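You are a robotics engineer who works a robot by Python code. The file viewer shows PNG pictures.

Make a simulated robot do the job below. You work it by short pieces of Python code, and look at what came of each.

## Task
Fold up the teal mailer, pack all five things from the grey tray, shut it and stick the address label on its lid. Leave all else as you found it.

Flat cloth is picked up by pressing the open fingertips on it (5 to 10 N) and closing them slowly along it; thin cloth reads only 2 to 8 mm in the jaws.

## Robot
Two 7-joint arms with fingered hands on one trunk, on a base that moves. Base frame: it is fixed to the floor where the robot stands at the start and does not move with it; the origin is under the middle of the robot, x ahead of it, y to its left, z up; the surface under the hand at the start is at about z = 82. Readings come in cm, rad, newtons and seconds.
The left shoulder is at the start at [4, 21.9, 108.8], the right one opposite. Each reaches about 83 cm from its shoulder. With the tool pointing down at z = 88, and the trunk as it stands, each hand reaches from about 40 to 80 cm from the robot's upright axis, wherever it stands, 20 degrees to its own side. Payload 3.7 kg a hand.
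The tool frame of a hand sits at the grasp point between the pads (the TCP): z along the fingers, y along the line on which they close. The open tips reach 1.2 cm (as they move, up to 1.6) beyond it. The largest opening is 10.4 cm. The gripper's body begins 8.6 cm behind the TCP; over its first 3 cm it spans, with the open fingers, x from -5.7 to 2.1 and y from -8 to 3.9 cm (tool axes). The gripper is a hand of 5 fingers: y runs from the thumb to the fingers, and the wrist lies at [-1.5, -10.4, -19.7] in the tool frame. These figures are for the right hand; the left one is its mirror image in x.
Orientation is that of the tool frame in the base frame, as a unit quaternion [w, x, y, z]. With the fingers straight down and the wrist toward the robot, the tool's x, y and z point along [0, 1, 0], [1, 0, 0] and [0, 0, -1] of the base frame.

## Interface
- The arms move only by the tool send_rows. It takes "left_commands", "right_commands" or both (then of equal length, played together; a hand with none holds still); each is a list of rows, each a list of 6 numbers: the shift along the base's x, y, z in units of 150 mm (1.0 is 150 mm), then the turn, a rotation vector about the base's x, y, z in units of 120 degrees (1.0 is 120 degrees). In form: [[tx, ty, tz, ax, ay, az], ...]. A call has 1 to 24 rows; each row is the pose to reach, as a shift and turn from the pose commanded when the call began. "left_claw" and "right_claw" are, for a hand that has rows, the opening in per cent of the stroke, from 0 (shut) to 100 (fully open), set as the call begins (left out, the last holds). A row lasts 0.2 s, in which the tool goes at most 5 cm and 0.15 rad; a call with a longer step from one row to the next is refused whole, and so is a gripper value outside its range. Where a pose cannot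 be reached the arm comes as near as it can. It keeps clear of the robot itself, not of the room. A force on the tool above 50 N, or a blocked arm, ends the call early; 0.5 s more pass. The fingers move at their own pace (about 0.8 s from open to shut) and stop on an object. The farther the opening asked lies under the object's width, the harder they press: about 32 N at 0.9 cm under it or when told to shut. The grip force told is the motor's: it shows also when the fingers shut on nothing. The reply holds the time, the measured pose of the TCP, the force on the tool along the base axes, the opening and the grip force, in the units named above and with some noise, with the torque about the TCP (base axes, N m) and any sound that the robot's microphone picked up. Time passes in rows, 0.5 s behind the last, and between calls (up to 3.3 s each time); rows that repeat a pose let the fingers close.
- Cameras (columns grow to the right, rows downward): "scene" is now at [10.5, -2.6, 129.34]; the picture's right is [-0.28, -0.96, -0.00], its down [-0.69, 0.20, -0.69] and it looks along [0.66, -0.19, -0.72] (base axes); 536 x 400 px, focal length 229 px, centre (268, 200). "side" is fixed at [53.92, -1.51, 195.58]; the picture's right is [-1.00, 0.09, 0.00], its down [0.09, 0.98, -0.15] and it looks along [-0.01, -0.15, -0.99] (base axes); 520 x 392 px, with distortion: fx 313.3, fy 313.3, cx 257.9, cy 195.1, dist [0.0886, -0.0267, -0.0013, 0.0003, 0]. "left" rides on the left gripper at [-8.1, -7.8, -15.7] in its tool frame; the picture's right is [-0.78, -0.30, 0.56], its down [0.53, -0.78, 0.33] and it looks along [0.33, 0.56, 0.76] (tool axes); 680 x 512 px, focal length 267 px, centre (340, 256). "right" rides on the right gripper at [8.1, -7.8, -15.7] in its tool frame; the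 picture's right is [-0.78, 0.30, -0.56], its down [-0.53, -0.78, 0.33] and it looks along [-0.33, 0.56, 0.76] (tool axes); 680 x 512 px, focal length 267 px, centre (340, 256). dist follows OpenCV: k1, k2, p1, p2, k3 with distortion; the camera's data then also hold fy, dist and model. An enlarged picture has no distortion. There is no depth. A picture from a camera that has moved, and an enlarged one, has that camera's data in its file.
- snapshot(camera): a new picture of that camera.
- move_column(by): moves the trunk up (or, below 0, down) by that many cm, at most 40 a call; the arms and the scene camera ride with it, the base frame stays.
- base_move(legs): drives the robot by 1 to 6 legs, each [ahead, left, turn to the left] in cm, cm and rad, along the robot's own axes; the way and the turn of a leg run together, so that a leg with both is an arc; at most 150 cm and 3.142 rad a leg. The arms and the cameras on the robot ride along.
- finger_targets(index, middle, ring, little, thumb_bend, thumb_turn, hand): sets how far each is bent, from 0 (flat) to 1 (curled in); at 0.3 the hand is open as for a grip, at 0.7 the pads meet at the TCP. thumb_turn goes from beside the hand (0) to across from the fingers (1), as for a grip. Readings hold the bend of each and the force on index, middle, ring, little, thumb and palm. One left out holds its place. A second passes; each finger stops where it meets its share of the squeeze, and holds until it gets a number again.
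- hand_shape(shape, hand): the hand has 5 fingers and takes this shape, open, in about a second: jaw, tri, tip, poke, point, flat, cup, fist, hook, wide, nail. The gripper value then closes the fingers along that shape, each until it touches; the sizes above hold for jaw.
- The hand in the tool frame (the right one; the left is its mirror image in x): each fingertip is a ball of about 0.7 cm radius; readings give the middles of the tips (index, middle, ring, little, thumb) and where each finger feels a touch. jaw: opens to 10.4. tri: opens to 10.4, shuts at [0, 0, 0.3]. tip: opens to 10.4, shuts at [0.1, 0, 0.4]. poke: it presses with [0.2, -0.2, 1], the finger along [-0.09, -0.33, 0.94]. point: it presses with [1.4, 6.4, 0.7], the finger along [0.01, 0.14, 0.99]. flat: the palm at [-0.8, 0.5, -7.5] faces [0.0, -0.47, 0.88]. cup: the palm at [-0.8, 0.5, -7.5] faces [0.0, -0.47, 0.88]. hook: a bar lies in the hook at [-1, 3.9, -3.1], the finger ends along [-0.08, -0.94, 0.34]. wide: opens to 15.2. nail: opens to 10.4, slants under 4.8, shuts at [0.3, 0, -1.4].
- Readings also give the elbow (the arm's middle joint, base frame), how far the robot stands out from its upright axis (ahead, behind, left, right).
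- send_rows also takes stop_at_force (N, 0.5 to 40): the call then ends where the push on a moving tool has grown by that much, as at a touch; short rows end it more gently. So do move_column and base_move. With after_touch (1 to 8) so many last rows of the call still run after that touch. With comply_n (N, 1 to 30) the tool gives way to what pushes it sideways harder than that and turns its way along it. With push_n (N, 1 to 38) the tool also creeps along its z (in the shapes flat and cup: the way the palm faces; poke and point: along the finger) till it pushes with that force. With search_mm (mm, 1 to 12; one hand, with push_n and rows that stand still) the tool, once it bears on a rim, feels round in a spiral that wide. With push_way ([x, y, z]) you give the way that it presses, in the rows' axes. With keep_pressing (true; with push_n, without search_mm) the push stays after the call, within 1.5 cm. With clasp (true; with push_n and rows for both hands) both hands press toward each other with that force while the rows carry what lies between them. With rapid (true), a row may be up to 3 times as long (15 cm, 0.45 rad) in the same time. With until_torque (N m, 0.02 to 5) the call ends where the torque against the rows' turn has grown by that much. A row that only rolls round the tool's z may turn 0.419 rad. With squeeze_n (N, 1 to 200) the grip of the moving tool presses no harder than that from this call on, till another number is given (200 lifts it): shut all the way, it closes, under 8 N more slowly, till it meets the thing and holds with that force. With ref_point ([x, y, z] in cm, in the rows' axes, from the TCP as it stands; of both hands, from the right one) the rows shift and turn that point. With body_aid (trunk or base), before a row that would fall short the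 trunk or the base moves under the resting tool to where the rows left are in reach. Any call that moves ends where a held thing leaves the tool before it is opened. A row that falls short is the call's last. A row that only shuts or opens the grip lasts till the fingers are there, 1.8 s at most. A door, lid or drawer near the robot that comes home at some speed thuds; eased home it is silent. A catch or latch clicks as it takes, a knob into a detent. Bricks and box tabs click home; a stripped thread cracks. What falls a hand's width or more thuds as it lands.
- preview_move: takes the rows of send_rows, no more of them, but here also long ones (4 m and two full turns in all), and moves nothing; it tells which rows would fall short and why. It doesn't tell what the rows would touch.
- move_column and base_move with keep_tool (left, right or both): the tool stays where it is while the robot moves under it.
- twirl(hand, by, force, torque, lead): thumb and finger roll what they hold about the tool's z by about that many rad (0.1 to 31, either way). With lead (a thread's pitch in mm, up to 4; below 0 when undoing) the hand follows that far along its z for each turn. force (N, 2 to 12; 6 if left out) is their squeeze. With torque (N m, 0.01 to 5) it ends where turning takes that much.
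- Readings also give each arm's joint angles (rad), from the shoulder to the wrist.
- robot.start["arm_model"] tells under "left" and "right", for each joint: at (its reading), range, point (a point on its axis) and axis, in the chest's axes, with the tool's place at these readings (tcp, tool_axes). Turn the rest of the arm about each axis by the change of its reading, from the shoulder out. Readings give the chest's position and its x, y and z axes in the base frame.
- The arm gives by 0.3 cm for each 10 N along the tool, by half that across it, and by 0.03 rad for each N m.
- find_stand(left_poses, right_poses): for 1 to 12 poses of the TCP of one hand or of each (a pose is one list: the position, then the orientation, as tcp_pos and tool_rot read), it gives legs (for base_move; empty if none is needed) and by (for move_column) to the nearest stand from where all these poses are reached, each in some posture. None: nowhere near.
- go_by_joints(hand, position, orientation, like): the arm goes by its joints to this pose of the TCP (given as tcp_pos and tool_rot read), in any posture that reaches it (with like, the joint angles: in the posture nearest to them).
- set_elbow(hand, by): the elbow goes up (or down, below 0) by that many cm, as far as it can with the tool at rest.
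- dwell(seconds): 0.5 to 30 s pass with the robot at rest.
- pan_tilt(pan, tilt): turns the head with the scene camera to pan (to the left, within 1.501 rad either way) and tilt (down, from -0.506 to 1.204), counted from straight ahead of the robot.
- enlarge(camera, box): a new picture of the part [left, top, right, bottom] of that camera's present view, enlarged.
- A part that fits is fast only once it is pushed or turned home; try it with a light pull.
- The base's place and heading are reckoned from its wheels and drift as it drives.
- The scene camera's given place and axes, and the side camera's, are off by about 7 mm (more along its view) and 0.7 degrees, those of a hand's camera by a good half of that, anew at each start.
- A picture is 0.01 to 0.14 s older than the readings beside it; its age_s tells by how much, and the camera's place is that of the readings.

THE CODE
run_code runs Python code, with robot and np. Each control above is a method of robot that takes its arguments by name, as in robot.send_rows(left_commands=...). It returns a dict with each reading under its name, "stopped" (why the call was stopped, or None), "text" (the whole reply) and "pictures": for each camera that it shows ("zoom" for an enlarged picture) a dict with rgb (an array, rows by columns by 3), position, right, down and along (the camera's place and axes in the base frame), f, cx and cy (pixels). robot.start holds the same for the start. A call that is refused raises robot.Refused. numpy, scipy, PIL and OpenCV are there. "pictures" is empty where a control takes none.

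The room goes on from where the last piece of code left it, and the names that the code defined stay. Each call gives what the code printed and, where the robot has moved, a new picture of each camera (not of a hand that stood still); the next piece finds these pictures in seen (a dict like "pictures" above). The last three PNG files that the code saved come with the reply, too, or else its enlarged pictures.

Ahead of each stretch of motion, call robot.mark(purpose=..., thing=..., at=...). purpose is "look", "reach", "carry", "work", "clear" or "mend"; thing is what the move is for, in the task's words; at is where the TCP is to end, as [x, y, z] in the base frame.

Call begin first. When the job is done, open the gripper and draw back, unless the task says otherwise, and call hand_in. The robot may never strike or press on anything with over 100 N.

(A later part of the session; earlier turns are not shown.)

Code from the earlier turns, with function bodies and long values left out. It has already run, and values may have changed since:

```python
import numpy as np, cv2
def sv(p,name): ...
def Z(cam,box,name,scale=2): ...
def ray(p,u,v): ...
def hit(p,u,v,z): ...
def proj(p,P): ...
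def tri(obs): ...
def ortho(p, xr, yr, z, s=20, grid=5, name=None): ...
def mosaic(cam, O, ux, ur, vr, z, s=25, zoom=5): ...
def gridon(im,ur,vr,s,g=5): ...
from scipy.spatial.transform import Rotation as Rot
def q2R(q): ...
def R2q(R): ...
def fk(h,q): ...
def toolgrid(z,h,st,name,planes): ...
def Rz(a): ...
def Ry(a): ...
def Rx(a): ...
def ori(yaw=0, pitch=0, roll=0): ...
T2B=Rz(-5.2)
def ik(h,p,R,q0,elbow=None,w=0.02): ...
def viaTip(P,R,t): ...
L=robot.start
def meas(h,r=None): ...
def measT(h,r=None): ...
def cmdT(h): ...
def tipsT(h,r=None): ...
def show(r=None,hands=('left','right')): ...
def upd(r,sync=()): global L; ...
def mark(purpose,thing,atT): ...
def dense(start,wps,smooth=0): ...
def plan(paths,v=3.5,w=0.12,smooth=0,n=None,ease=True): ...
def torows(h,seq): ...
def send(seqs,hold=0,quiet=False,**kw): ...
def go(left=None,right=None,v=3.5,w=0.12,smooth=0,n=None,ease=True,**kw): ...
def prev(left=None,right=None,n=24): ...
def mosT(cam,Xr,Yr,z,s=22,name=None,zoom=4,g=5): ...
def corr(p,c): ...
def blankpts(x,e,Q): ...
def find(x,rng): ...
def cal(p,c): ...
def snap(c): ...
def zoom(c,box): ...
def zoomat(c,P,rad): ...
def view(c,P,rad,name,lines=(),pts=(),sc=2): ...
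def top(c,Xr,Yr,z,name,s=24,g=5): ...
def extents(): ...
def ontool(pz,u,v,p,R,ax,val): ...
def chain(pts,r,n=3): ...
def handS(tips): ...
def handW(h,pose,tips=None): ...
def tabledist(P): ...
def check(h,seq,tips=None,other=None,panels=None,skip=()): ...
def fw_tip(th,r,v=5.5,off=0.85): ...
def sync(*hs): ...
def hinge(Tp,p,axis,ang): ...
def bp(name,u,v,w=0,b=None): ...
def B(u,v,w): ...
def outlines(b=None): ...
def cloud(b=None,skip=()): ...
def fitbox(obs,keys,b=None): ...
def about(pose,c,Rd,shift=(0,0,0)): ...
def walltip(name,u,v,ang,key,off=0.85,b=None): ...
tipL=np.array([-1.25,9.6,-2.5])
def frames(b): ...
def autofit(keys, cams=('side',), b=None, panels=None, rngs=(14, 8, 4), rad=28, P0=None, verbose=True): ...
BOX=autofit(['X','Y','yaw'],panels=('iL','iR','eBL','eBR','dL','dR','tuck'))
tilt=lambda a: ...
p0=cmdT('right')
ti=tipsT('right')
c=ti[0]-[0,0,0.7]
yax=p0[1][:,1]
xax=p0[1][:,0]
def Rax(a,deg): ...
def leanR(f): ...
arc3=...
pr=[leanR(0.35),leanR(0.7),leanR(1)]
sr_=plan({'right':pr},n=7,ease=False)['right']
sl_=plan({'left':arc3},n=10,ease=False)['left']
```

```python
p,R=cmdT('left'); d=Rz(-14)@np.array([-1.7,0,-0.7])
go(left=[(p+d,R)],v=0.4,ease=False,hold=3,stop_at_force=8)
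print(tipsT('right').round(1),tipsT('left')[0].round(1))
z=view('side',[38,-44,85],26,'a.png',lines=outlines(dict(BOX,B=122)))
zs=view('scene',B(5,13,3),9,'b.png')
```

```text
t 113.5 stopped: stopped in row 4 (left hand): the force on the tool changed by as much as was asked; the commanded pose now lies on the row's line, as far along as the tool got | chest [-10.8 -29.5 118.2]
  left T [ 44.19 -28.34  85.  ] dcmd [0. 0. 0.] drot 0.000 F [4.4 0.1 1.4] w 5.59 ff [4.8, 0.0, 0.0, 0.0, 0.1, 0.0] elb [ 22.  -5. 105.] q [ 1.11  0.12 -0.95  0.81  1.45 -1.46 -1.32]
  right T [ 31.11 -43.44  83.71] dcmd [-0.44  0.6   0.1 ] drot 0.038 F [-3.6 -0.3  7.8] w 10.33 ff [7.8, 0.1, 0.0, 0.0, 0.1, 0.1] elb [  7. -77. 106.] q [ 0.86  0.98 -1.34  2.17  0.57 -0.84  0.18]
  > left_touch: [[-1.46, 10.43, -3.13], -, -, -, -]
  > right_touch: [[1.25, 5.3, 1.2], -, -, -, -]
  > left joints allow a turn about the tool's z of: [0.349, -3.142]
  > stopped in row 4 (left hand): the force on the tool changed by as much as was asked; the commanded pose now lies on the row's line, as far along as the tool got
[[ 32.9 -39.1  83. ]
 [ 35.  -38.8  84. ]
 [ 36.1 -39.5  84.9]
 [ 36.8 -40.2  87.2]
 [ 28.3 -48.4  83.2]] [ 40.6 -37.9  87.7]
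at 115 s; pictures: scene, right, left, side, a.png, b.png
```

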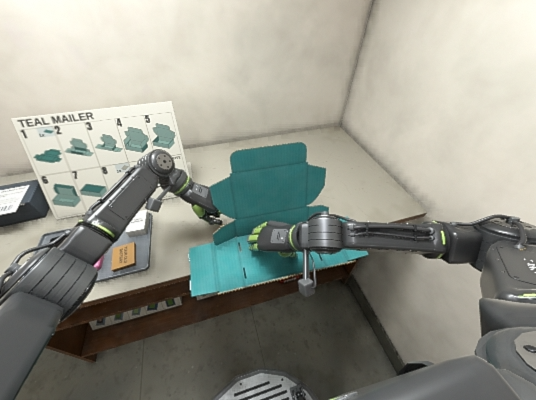

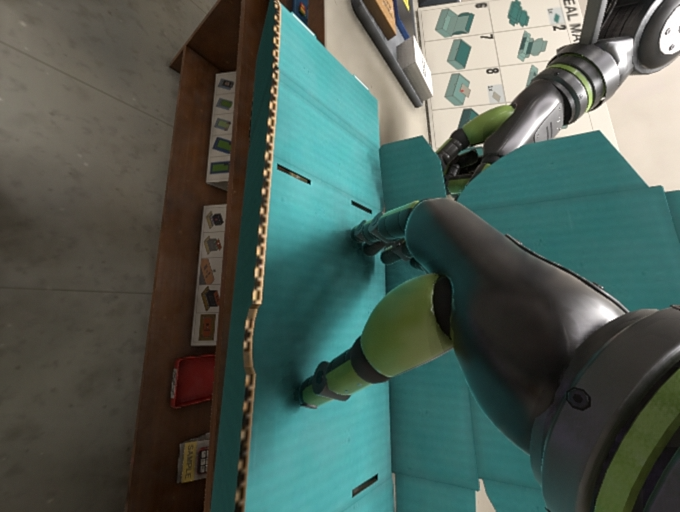

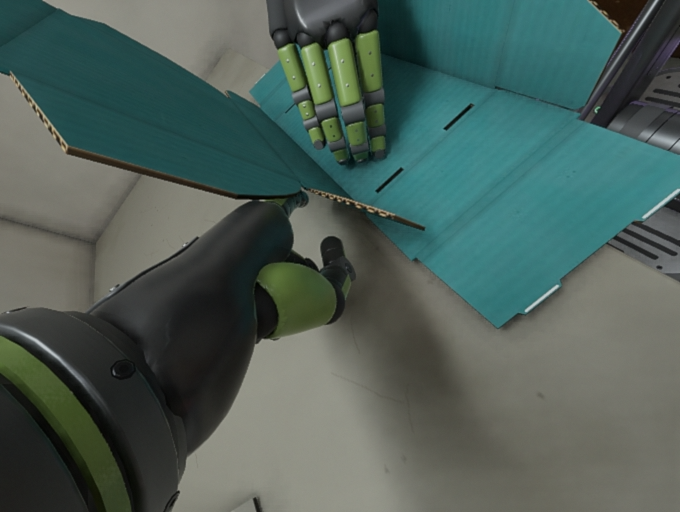

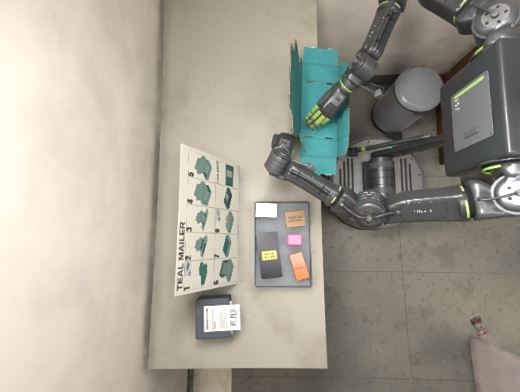

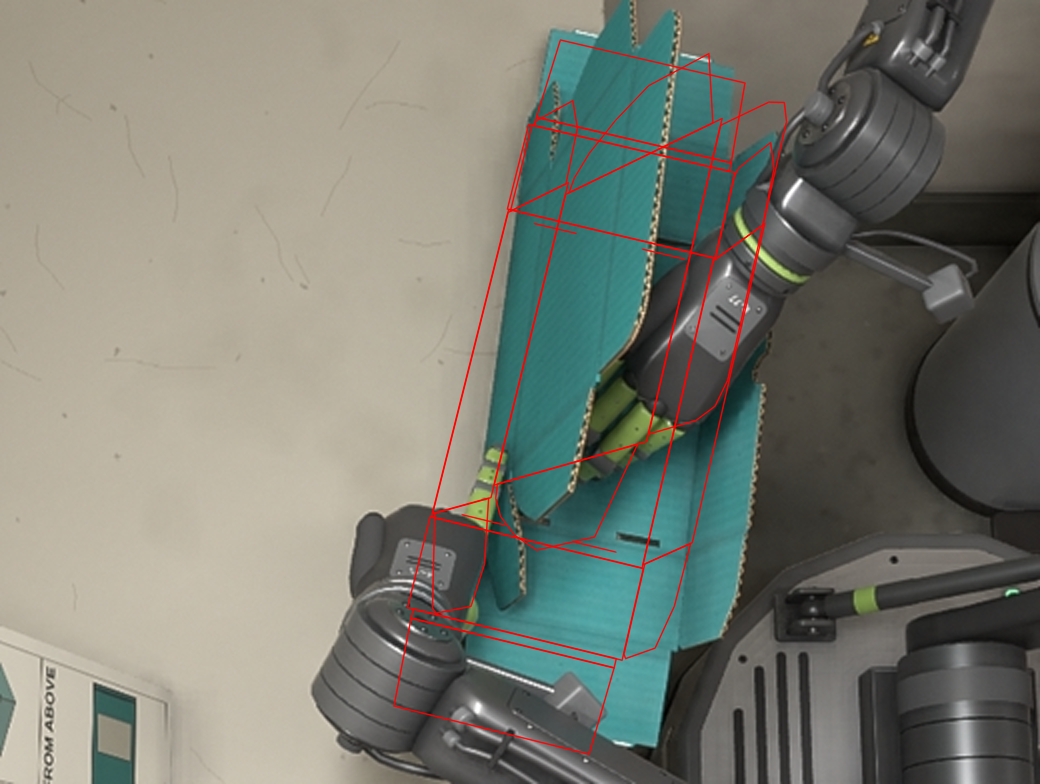

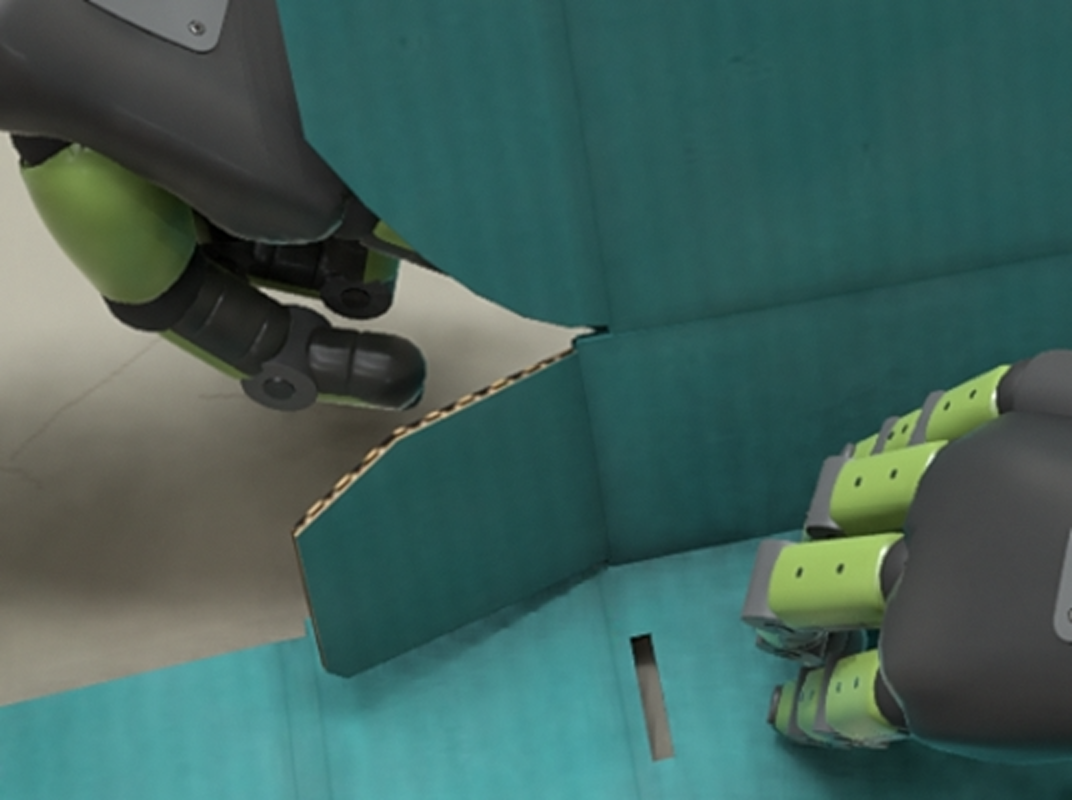

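```python
z=view('side',[35,-44,85],26,'a.png')
zl=view('left',[35,-38,84],16,'b.png')
zr=view('right',[34,-44,84],18,'c.png')
```

```text
at 115 s; pictures: a.png, b.png, c.png
```

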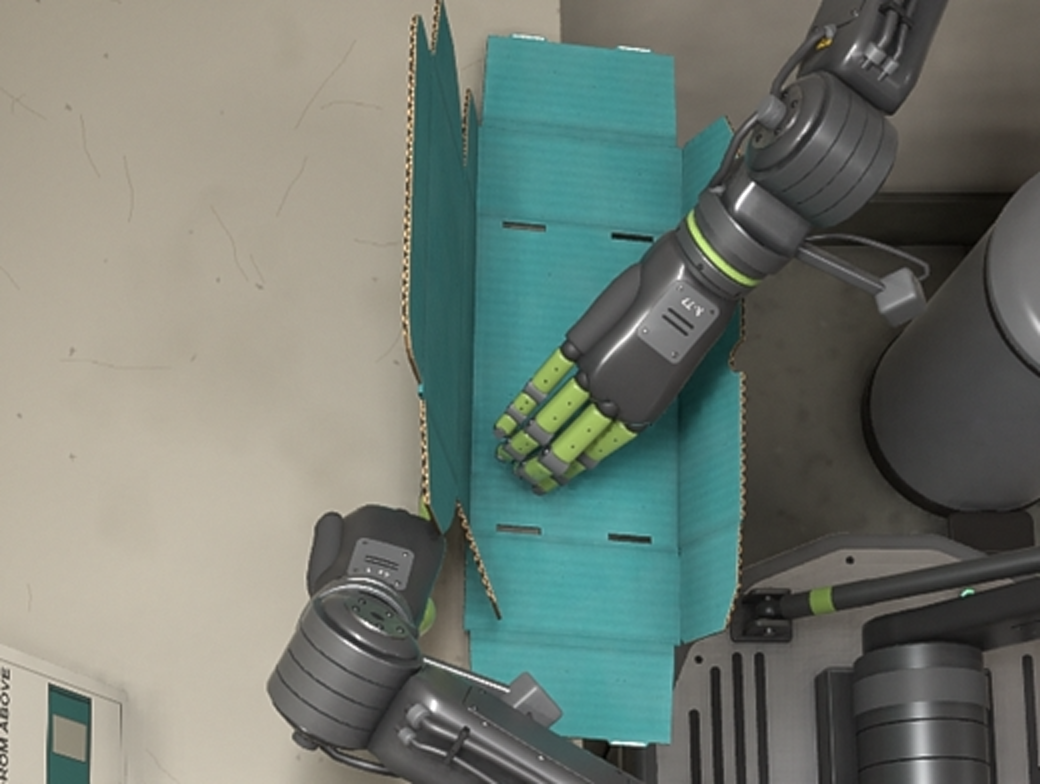

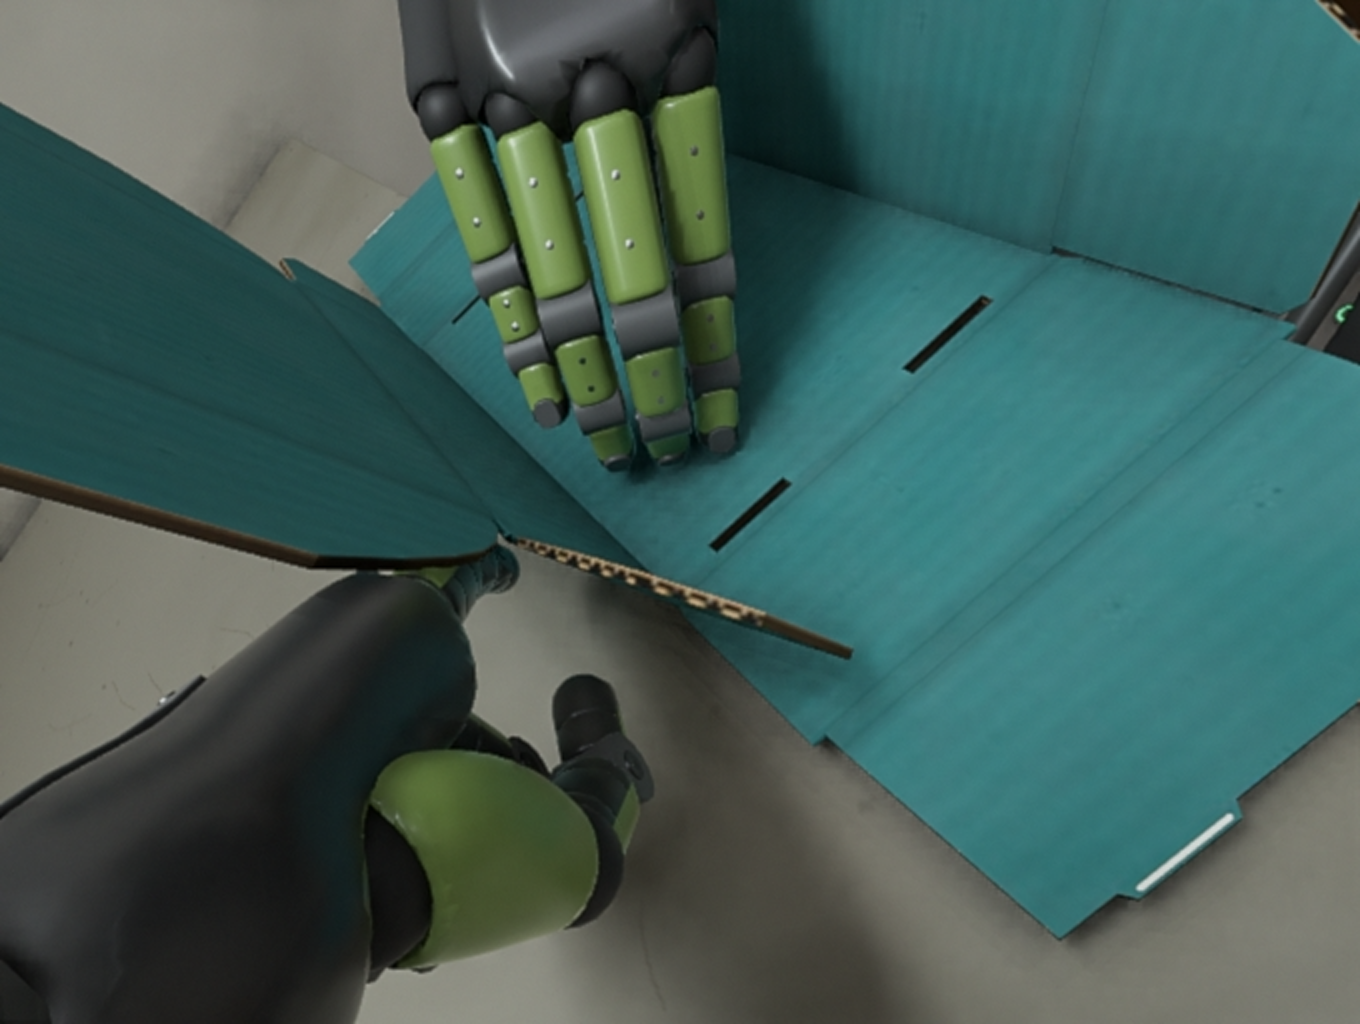

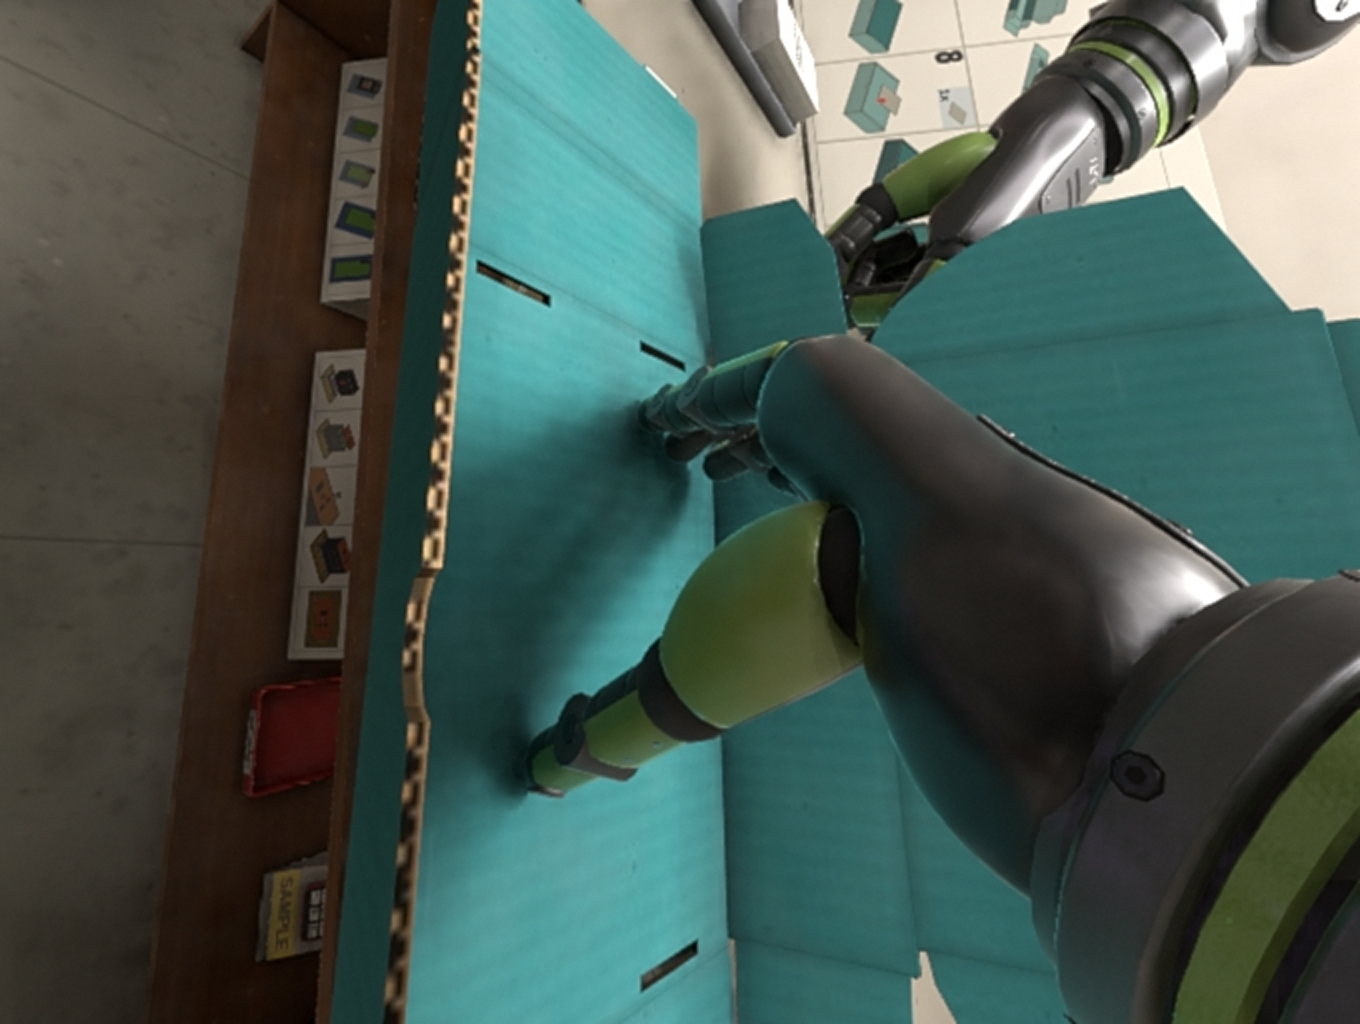

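```python
ob=[(z,519,529,'base',3.78,10.66),(z,629,538,'base',-3.78,10.66),(z,524,226,'base',3.78,-10.66),(z,632,237,'base',-3.78,-10.66),(zl,751,514,'base',3.78,10.66),(zl,948,334,'base',-3.78,10.66),(zr,514,283,'base',-3.78,10.66),(zr,669,966,'base',3.78,-10.66),(zl,497,527,'B',13.6,10.2),(z,421,390,'lid',27.44,10.2),(zl,852,653,'eBL',11.64,17.75),(zr,795,200,'eBL',11.64,17.75),(zr,432,572,'F',-13.41,1.1)]
BL=fitbox(ob,['X','Y','Z','yaw','pitch','B','lid','eBL','F'],dict(BOX,B=78,yaw=-1,X=30.5))
mark('clear','back wall of the teal mailer',[45,-12,84.5])
sync('left')
pl=[viaTip(np.array([42.6,-37.0,86.3]),ori(-102,2),tipL),viaTip(np.array([43.8,-34.5,85.2]),ori(-98,2),tipL),viaTip(np.array([44.3,-28,85.0]),ori(-94,0),tipL),viaTip(np.array([44,-21.5,87.]),ori(-90,0),tipL)]
go(left=pl,v=1.6,smooth=0.8)
z=view('side',[38,-44,85],26,'a.png')
zl=view('left',[38,-38,86],16,'b.png')
```

```text
{'X': 31.04, 'Y': -45.39, 'Z': 0.12, 'yaw': -1.89, 'pitch': -4.97, 'B': 73.55, 'lid': -4.86, 'eBL': 17.98, 'F': 67.69} res [0.12 0.11 0.17 0.02 0.27 0.1  0.11 0.1  0.4  0.42 1.4  0.27 0.  ]
t 118.3 stopped: None | chest [-10.8 -29.3 118.3]
  left T [ 45.06 -11.87  84.46] dcmd [-0.19  0.03 -0.04] drot 0.019 F [0.9 0.4 0.3] w 5.01 ff [0.0, 0.1, 0.0, 0.0, 0.0, 0.0] elb [ 18.   6. 104.] q [ 1.    0.49 -0.83  1.    1.52 -1.44 -1.3 ]
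  right T [ 30.97 -43.65  83.36] dcmd [-0.57  0.39 -0.25] drot 0.024 F [-0.1 -0.2  0.9] w 10.32 ff [0.0, 0.0, 0.0, 0.0, 0.0, 0.1] elb [  7. -77. 106.] q [ 0.86  0.97 -1.35  2.16  0.57 -0.86  0.18]
  > left joints allow a turn about the tool's z of: [0.524, -3.84]
at 118 s; pictures: scene, left, side, a.png, b.png
```

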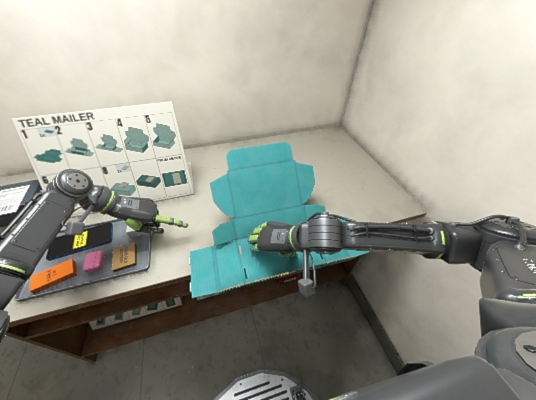

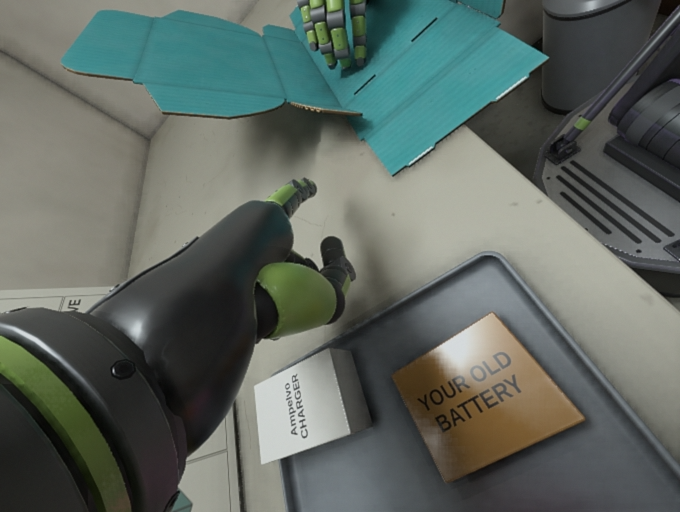

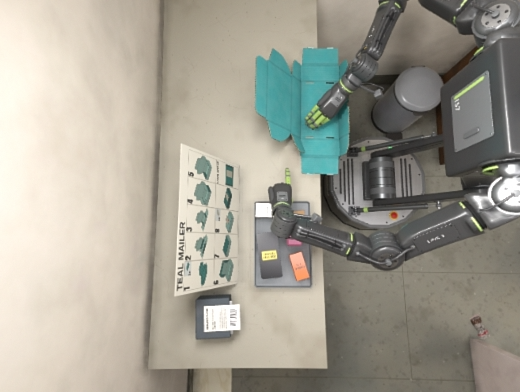

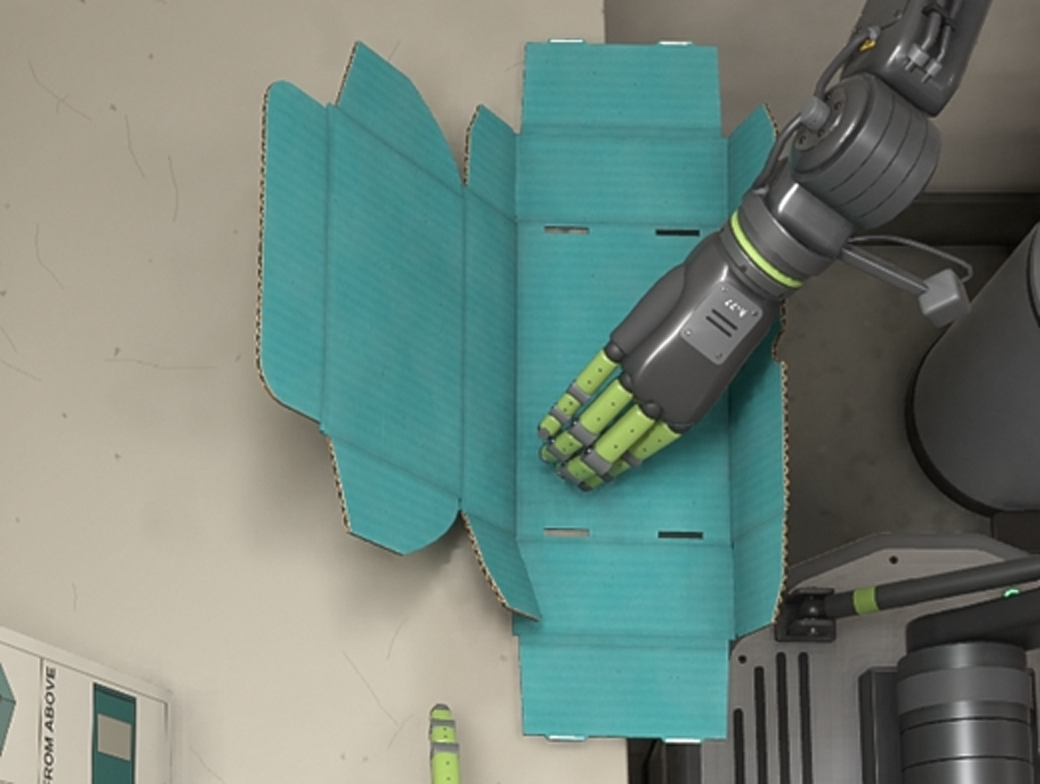

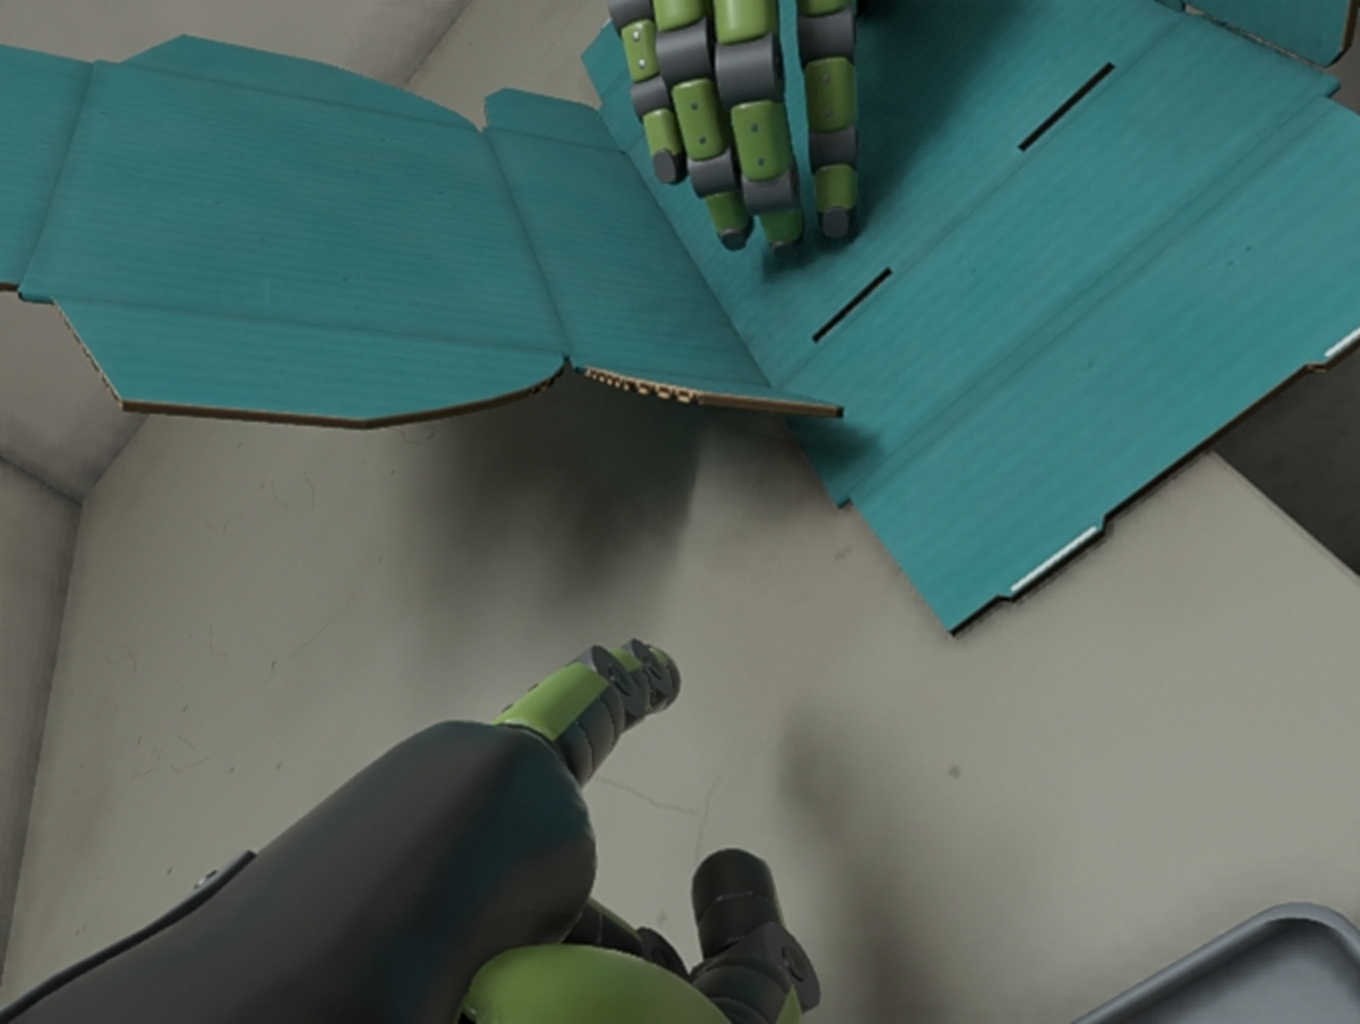

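```python
ob=[(z,566,532,'base',3.78,10.66),(z,680,535,'base',-3.78,10.66),(z,566,231,'base',3.78,-10.66),(z,677,232,'base',-3.78,-10.66),(zl,852,305,'base',3.78,10.66),(zl,1066,106,'base',-3.78,10.66),(zl,567,356,'B',13.6,10.2),(z,460,500,'B',13.6,10.2),(z,322,428,'lid',27.44,10.2),(zl,21,289,'lid',27.44,10.2),(zl,698,398,'eBL',11.64,17.75),(zl,841,411,'eBL',7.8,17.75),(z,508,607,'eBL',11.64,17.75),(z,783,361,'F',-13.41,1.1),(zl,123,404,'dL',24.8,15.58)]
BOX=fitbox(ob,['X','Y','yaw','B','lid','eBL','F','dL'],dict(BOX,B=55,yaw=0,X=31,Z=0,pitch=0))
print(tipsT('right').round(1))
```

```text
{'X': 30.91, 'Y': -45.51, 'yaw': -1.13, 'B': 49.46, 'lid': 0.42, 'eBL': 20.62, 'F': 71.75, 'dL': 0.68} res [0.03 0.05 0.03 0.09 0.12 0.14 0.1  0.22 0.13 0.09 0.15 0.02 0.1  0.04
 0.11]
[[ 33.4 -38.5  83.1]
 [ 34.9 -39.1  83.5]
 [ 36.  -39.8  84.5]
 [ 36.7 -40.4  86.8]
 [ 28.2 -48.9  83.1]]
at 118 s; pictures: none, as the robot has not moved
```

```python
mark('mend','teal mailer',[37.4,-42.4,83.9])
sync('right'); p,R=cmdT('right')
pr=[(p+[0,0,0.6],R),(np.array([31.2,-44.3,84.0]),ori(22,0)),(np.array([31.9,-44.4,83.95]),ori(2,0)),(np.array([37.4,-42.4,83.9]),ori(0,0))]
s=plan({'right':pr},v=1.3,w=0.12,smooth=0.4)
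check('right',s['right'][::3],panels=cloud(skip=('base',)))
send(s)
BOX.update(X=36.3,Y=-43.6,yaw=0)
BOX=autofit(['X','Y','yaw'],panels=('iL','iR'),rngs=(20,12,6,4))
z=view('side',[40,-44,85],28,'a.png',lines=outlines())
```

```text
0 table 0.8 index | other 18.3 ring/index | 2.7 ring/B, 3.0 middle/B, 3.5 thumb/F
1 table 1.0 index | other 19.0 index/index | 1.7 ring/B, 1.9 middle/B, 2.4 thumb/F
2 table 0.8 middle | other 19.9 index/index | 0.9 ring/B, 1.1 middle/B, 1.7 thumb/F
3 table 0.7 middle | other 21.2 index/index | 0.4 middle/B, 0.6 ring/B, 0.8 index/B
4 table 0.7 middle | other 19.9 index/index | -0.7 middle/B, -0.7 index/B, -0.6 ring/B
5 table 0.6 middle | other 18.5 index/index | -0.7 ring/lid, -0.6 little/lid, -0.6 index/lid
t 121.9 stopped: None | chest [-10.7 -29.3 118.2]
  left T [ 45.08 -11.84  84.43] dcmd [-0.17  0.06 -0.07] drot 0.019 F [0.7 0.3 0.8] w 5.01 ff [0.0, 0.0, 0.0, 0.0, 0.1, 0.1] elb [ 18.   6. 104.] q [ 1.    0.49 -0.83  1.01  1.52 -1.44 -1.3 ]
  right T [ 37.58 -42.39  83.86] dcmd [ 0.18  0.01 -0.04] drot 0.005 F [ 0.4  0.6 -0.3] w 10.27 ff [0.1, 0.0, 0.3, 0.0, 0.1, 0.1] elb [ 12. -69. 100.] q [ 0.8   0.65 -1.11  1.94  0.42 -1.42  1.1 ]
  > right_touch: [-, -, [-3.08, 6.26, 0.69], -, -]
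  > right joints allow a turn about the tool's z of: [0.873, -3.84]
{'X': 40.87, 'Y': -44.57, 'yaw': 12.91} [12] med res 0.75
at 122 s; pictures: scene, right, side, a.png
```

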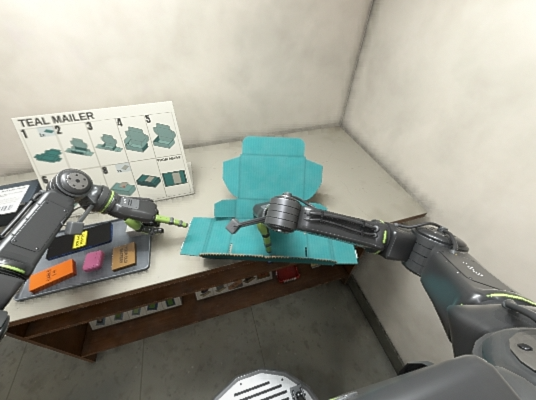

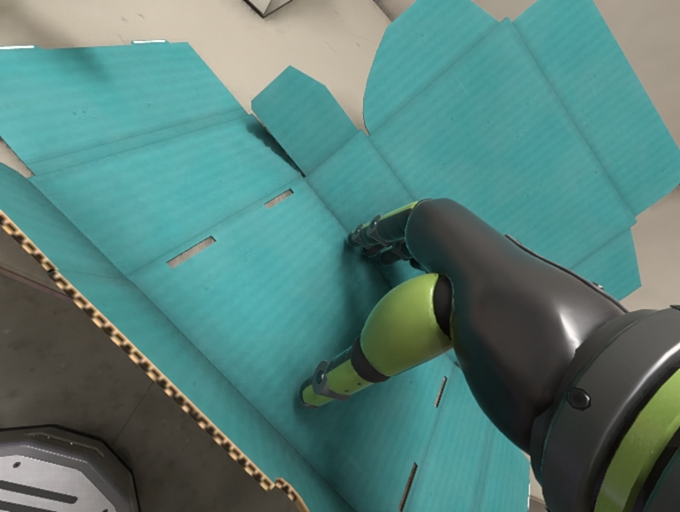

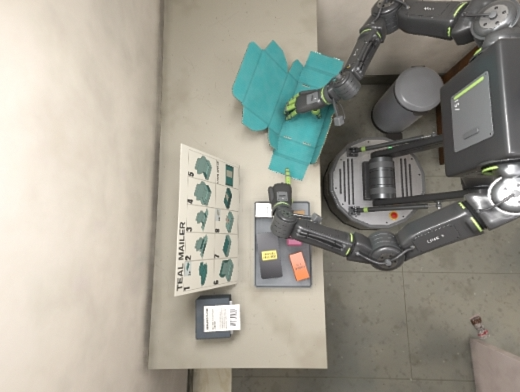

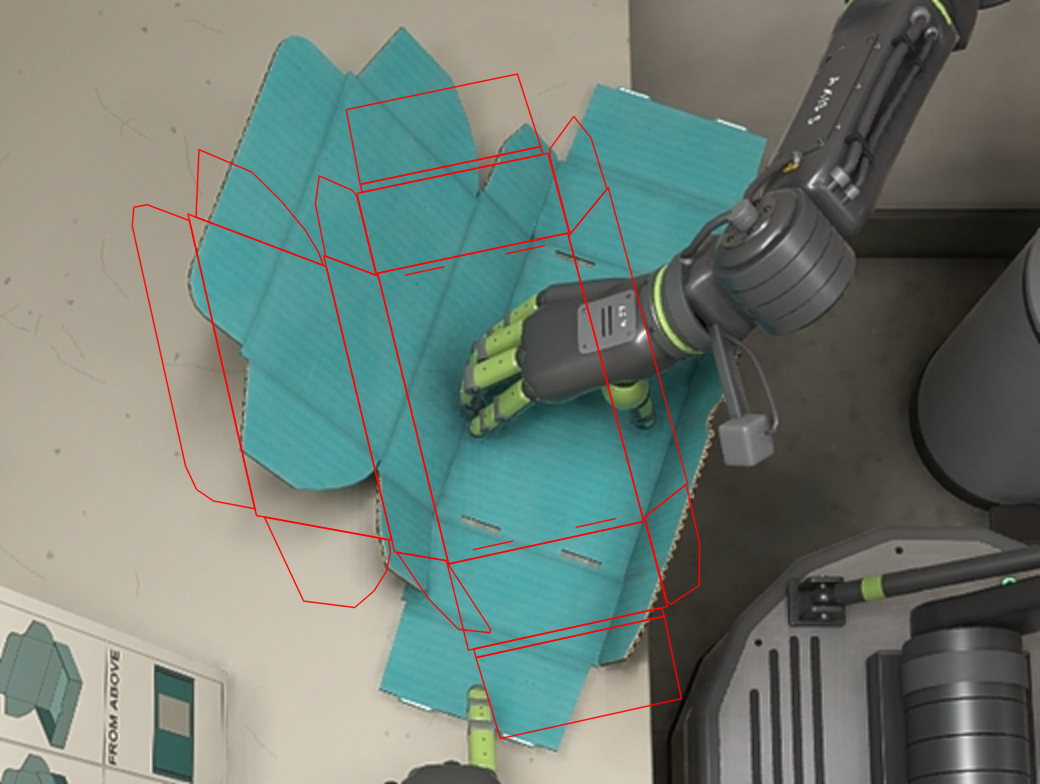

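```python
import inspect
print(BOX)
show()
```

```text
{'X': 40.87259944186393, 'Y': -44.565921295388094, 'yaw': 12.905082421336369, 'tilt': 0.0, 'F': 71.74968838262639, 'B': 49.46008972443918, 'lid': 0.41903537496804677, 'tuck': 0.0, 'dL': 0.6812133129911585, 'dR': 0.0, 'eFL': 0.0, 'eFR': 0.0, 'eBL': 20.623778722349936, 'eBR': 0.0, 'sL': 0.0, 'sR': 0.0, 'tL': 0.0, 'tR': 0.0, 'iL': 0.0, 'iR': 0.0, 'Z': 0, 'pitch': 0, 'roll': 0.0}
t 121.9 stopped: None | chest [-10.7 -29.3 118.2]
  left T [ 45.08 -11.84  84.43] dcmd [-0.17  0.06 -0.07] drot 0.019 F [0.7 0.3 0.8] w 5.01 ff [0.0, 0.0, 0.0, 0.0, 0.1, 0.1] elb [ 18.   6. 104.] q [ 1.    0.49 -0.83  1.01  1.52 -1.44 -1.3 ]
  right T [ 37.58 -42.39  83.86] dcmd [ 0.18  0.01 -0.04] drot 0.005 F [ 0.4  0.6 -0.3] w 10.27 ff [0.1, 0.0, 0.3, 0.0, 0.1, 0.1] elb [ 12. -69. 100.] q [ 0.8   0.65 -1.11  1.94  0.42 -1.42  1.1 ]
  > right_touch: [-, -, [-3.08, 6.26, 0.69], -, -]
  > right joints allow a turn about the tool's z of: [0.873, -3.84]
at 122 s; pictures: none, as the robot has not moved
```

```python
b0=dict(BOX,X=35,Y=-43,yaw=-21)
b1=fitbox([(z,481,525,'base',3.78,10.66),(z,581,558,'base',-3.78,10.66),(z,575,259,'base',3.78,-10.66),(z,380,690,'iL',6.54,24.4),(z,556,750,'iL',-6.54,24.4),(z,598,85,'iR',6.54,-24.4),(z,767,139,'iR',-6.54,-24.4)],['X','Y','yaw'],b0)
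b2=autofit(['X','Y','yaw','F','B'],cams=('side',),b=b1,rngs=(8,4))
BOX.update(b2)
z=view('side',bp('base',5,0,0),34,'a.png',lines=outlines())
z2=view('scene',bp('base',5,0,0),34,'b.png',lines=outlines())
```

```text
{'X': 35.88, 'Y': -43.69, 'yaw': -19.44} res [0.07 0.03 0.08 0.12 0.06 0.03 0.12]
{'X': 35.9, 'Y': -43.71, 'yaw': -19.37, 'F': 72.75, 'B': 45.35} [161] med res 0.27
at 122 s; pictures: a.png, b.png
```

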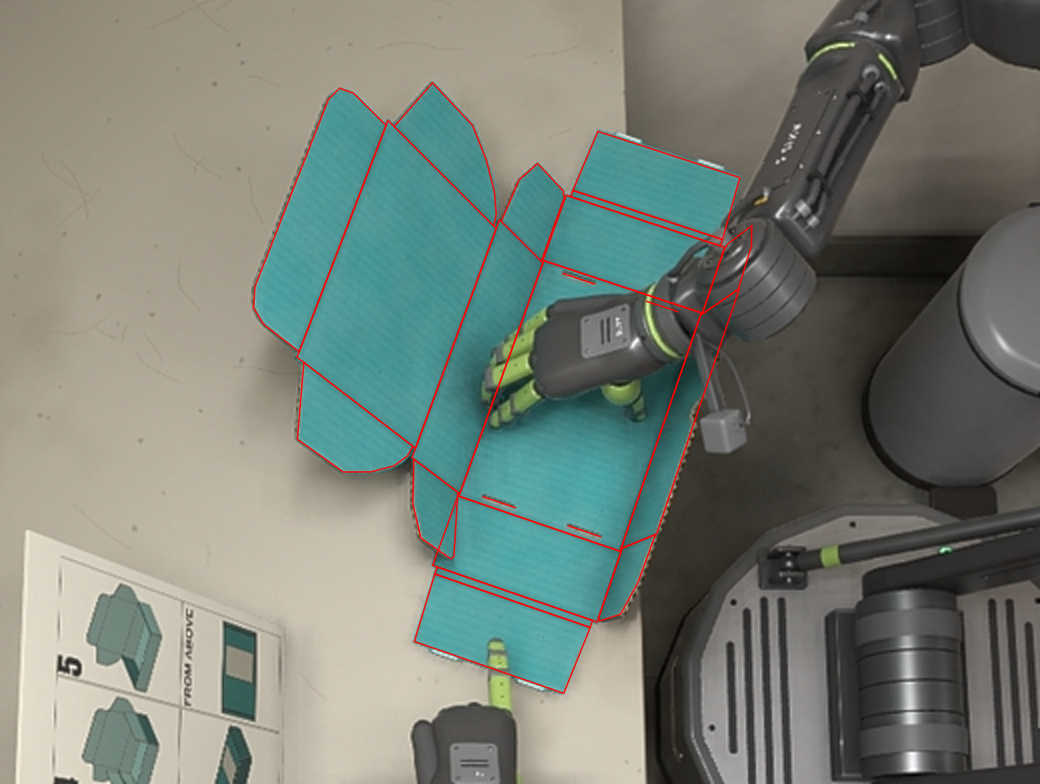

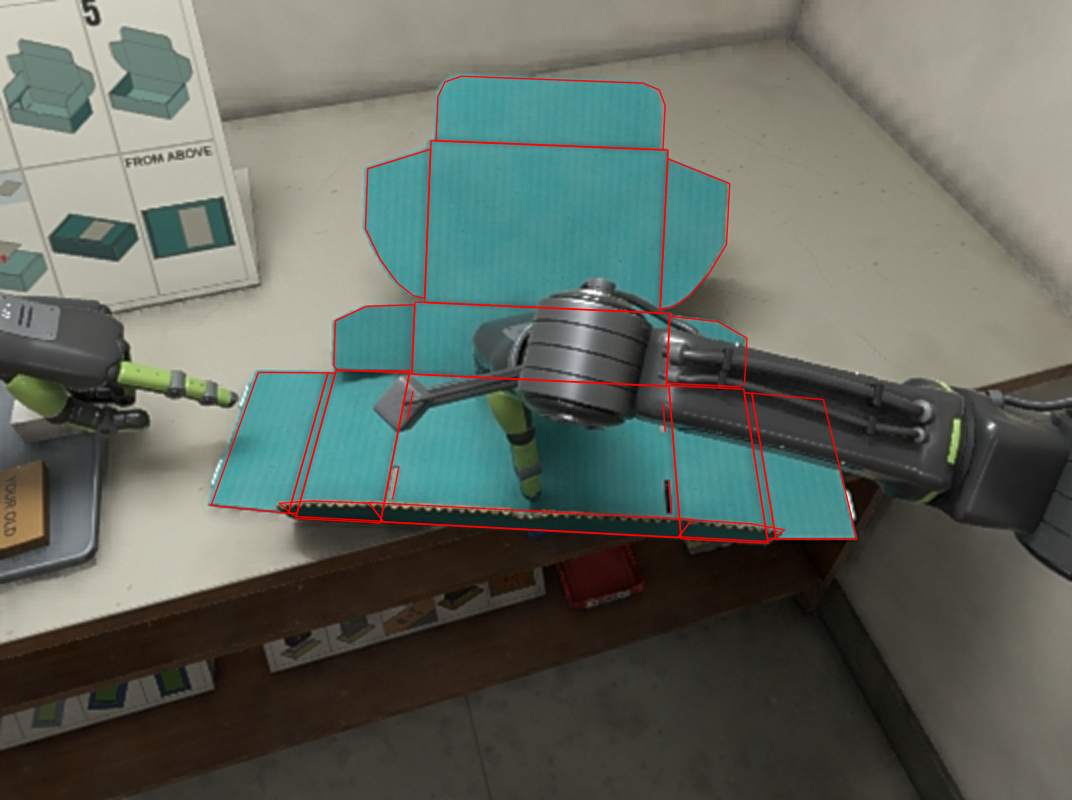

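```python
from scipy.spatial import cKDTree
from scipy.optimize import minimize
PL=np.array(L['left_fingertips']); PR=PL*[-1,1,1]
tipL=PL[0].copy(); tipR=PR[0].copy()
def JAW(h,pc):
    f=pc/100; o=np.array([[0.6,5.9,0.3],[-1.1,5.9,0.4],[-2.8,6,0],[-4.3,5.7,-1.9],[0,-6,0.2]]); s=np.array([[0.6,0.7,0.4],[-1.1,0.7,0.4],[-2.7,0.8,0],[-4.2,1,-1.2],[0,-0.8,0.3]])
    return (s+(o-s)*f)*([-1,1,1] if h=='left' else [1,1,1])
def chestT(r=None):
    r=r or L; return T2B.T@np.array(r['chest position']), T2B.T@np.array(r['chest axes']).T
def ikT(h,pose,q0=None):
    c,A=chestT(); q0=np.array(L[h+'_joint angles']) if q0 is None else q0
    q,e,pts,mg=ik(h,A.T@(pose[0]-c),A.T@pose[1],q0); return q,e,pts@A.T+c,mg
def clear(h,pose,tips,trees,other=None,tipskip=2):
    P,r,nm=handW(h,pose,tips); keep=np.ones(len(P),bool); ii=np.where(nm=='index')[0]
    if tipskip: keep[ii[-tipskip:]]=False
    out={'table':(tabledist(P)-r).min()}
    for k,t in trees.items(): out[k]=(t.query(P[keep])[0]-r[keep]).min()
    if other is not None:
        Q,r2,_=other; out['other']=(np.linalg.norm(P[:,None]-Q[None],axis=2)-r[:,None]-r2[None]).min()
    return out
def trees(b,skip=('base',)): return {k:cKDTree(v) for k,v in cloud(b,skip).items()}
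def best3(d): return ', '.join('%s %.1f'%(k,v) for k,v in sorted(d.items(),key=lambda a:a[1])[:3])
yb=BOX['yaw']
HL=(B(0.3,21.2,1.1),ori(yb-12,0,0)); JL=JAW('left',88)
print(HL[0], [np.round(np.linalg.inv(frames(BOX)['base'])@np.r_[HL[0]+HL[1]@t,1],1)[:3] for t in JL])
for Ba in (47,70,90,105,120,135,150,163):
    print(Ba,best3(clear('left',HL,JL,trees(dict(BOX,B=Ba,lid=8),('base','sL','tL','iL')),tipskip=0)))
print(ikT('left',HL)[1:4:2])
OL=handW('left',HL,JL)
def lidtip(Ba,r,v,b=None,off=0.85,lid=0):
    b=dict(b or BOX,B=Ba,lid=lid); return bp('lid' if r>6.3 else 'B',7.16+r,v,-off,b)
for Ba,r,v in ((47,12,-4),(47,10,-4),(47,12,-6),(60,11,-4),(75,10,-4),(90,9,-4),(110,8.7,-4),(130,8.7,-4),(150,8.7,-4),(163,8.7,-4)):
    T=trees(dict(BOX,B=Ba)); tp=lidtip(Ba,r,v); best=[]
    for yw in range(60,131,7):
        for pt in range(-25,41,8):
            for rl in range(-40,41,20):
                R=ori(yb+yw,pt,rl); pose=viaTip(tp,R,tipR); wr=pose[0]+R@[-1.5,-10.4,-19.7]
                dw=np.linalg.norm(wr-[-7,-51.3,118])
                if dw>60.5 or wr[1]<-83: continue
                c=clear('right',pose,PR,T,OL); best.append((min(min(c.values()),0.8)-0.002*(abs(yw-90)+abs(pt)+abs(rl)),yw,pt,rl,round(dw,1),best3(c)))
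    best.sort(reverse=True); print(Ba,r,v,tp.round(1),best[:2])
```

```text
[ 43.21510867 -23.80590608  83.23      ] [array([ 5.3, 19.5,  0.7]), array([ 5.7, 21.2,  0.6]), array([ 6.1, 22.8,  1. ]), array([ 6.2, 24.3,  2.8]), array([-5. , 22.3,  0.8])]
47 table -0.0, eBL 1.4, eFL 4.2
70 table -0.0, eBL 1.3, eFL 4.2
90 table -0.0, eBL 1.2, eFL 4.2
105 table -0.0, eBL 1.4, dL 3.5
120 table -0.0, eBL 1.7, dL 3.3
135 table -0.0, eBL 1.9, tuck 3.4
150 table -0.0, eBL 2.3, eFL 4.2
163 table -0.0, eBL 2.6, eFL 4.2
(np.float64(0.00013505024123758834), np.float64(0.8991466702483215))
47 12 -4 [ 49.6 -52.8  90.4] [(np.float64(-0.5677802761757391), 81, -25, -40, np.float64(40.6), 'lid -0.4, dR 2.1, B 4.9'), (np.float64(-0.5813081879921641), 74, -25, -40, np.float64(40.1), 'lid -0.4, dR 2.6, B 4.9')]
47 10 -4 [ 48.3 -52.3  89. ] [(np.float64(-0.5567476503440206), 81, -25, -40, np.float64(39.6), 'lid -0.4, dR 2.1, B 2.9'), (np.float64(-0.5692539064639276), 74, -25, -40, np.float64(39.1), 'lid -0.4, dR 2.6, B 2.9')]
47 12 -6 [ 49.  -54.7  90.4] [(np.float64(-0.5677802761757322), 81, -25, -40, np.float64(40.2), 'lid -0.4, dR 2.0, B 4.9'), (np.float64(-0.5813081879921571), 74, -25, -40, np.float64(39.6), 'lid -0.4, dR 2.4, B 4.9')]
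60 11 -4 [ 47.2 -51.9  91.3] [(np.float64(-0.6056320591684093), 60, -9, -40, np.float64(35.6), 'lid -0.4, dR 2.4, B 3.8'), (np.float64(-0.6174614464449732), 60, -17, -20, np.float64(40.9), 'lid -0.5, dR 1.7, tuck 3.5')]
75 10 -4 [ 44.5 -51.   91.7] [(np.float64(0.159245748505828), 116, -1, 0, np.float64(60.2), 'lid 0.2, dR 1.1, tuck 2.5'), (np.float64(0.1140012108484471), 95, -1, 20, np.float64(59.7), 'lid 0.2, dR 0.4, tuck 3.2')]
90 9 -4 [ 42.1 -50.1  91.2] [(np.float64(0.46382314364850025), 123, -1, 0, np.float64(59.7), 'lid 0.5, B 2.9, dR 3.2'), (np.float64(0.45389770632785975), 130, -9, 0, np.float64(59.7), 'lid 0.6, B 3.1, dR 3.8')]
110 8.7 -4 [ 39.3 -49.1  90.7] [(np.float64(0.7212615736793131), 123, -1, 0, np.float64(56.8), 'lid 0.8, B 2.6, dR 3.4'), (0.7200000000000001, 123, 7, 0, np.float64(58.5), 'lid 0.8, B 2.4, dR 3.1')]
130 8.7 -4 [ 36.7 -48.2  89.4] [(0.76, 109, -1, 0, np.float64(50.3), 'lid 0.8, dR 1.8, B 2.1'), (0.746, 116, -1, 0, np.float64(52.4), 'lid 0.9, dR 2.4, B 2.4')]
150 8.7 -4 [ 34.6 -47.5  87.3] [(0.778, 88, -9, 0, np.float64(41.4), 'lid 0.8, dR 1.0, B 2.5'), (0.774, 102, -1, 0, np.float64(46.6), 'lid 0.8, dR 1.0, B 1.5')]
163 8.7 -4 [ 33.7 -47.2  85.6] [(0.778, 88, -9, 0, np.float64(41.0), 'lid 0.9, dR 1.2, B 2.4'), (0.772, 95, -9, 0, np.float64(43.0), 'lid 1.0, dR 1.4, B 2.3')]
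at 122 s; pictures: none, as the robot has not moved
```

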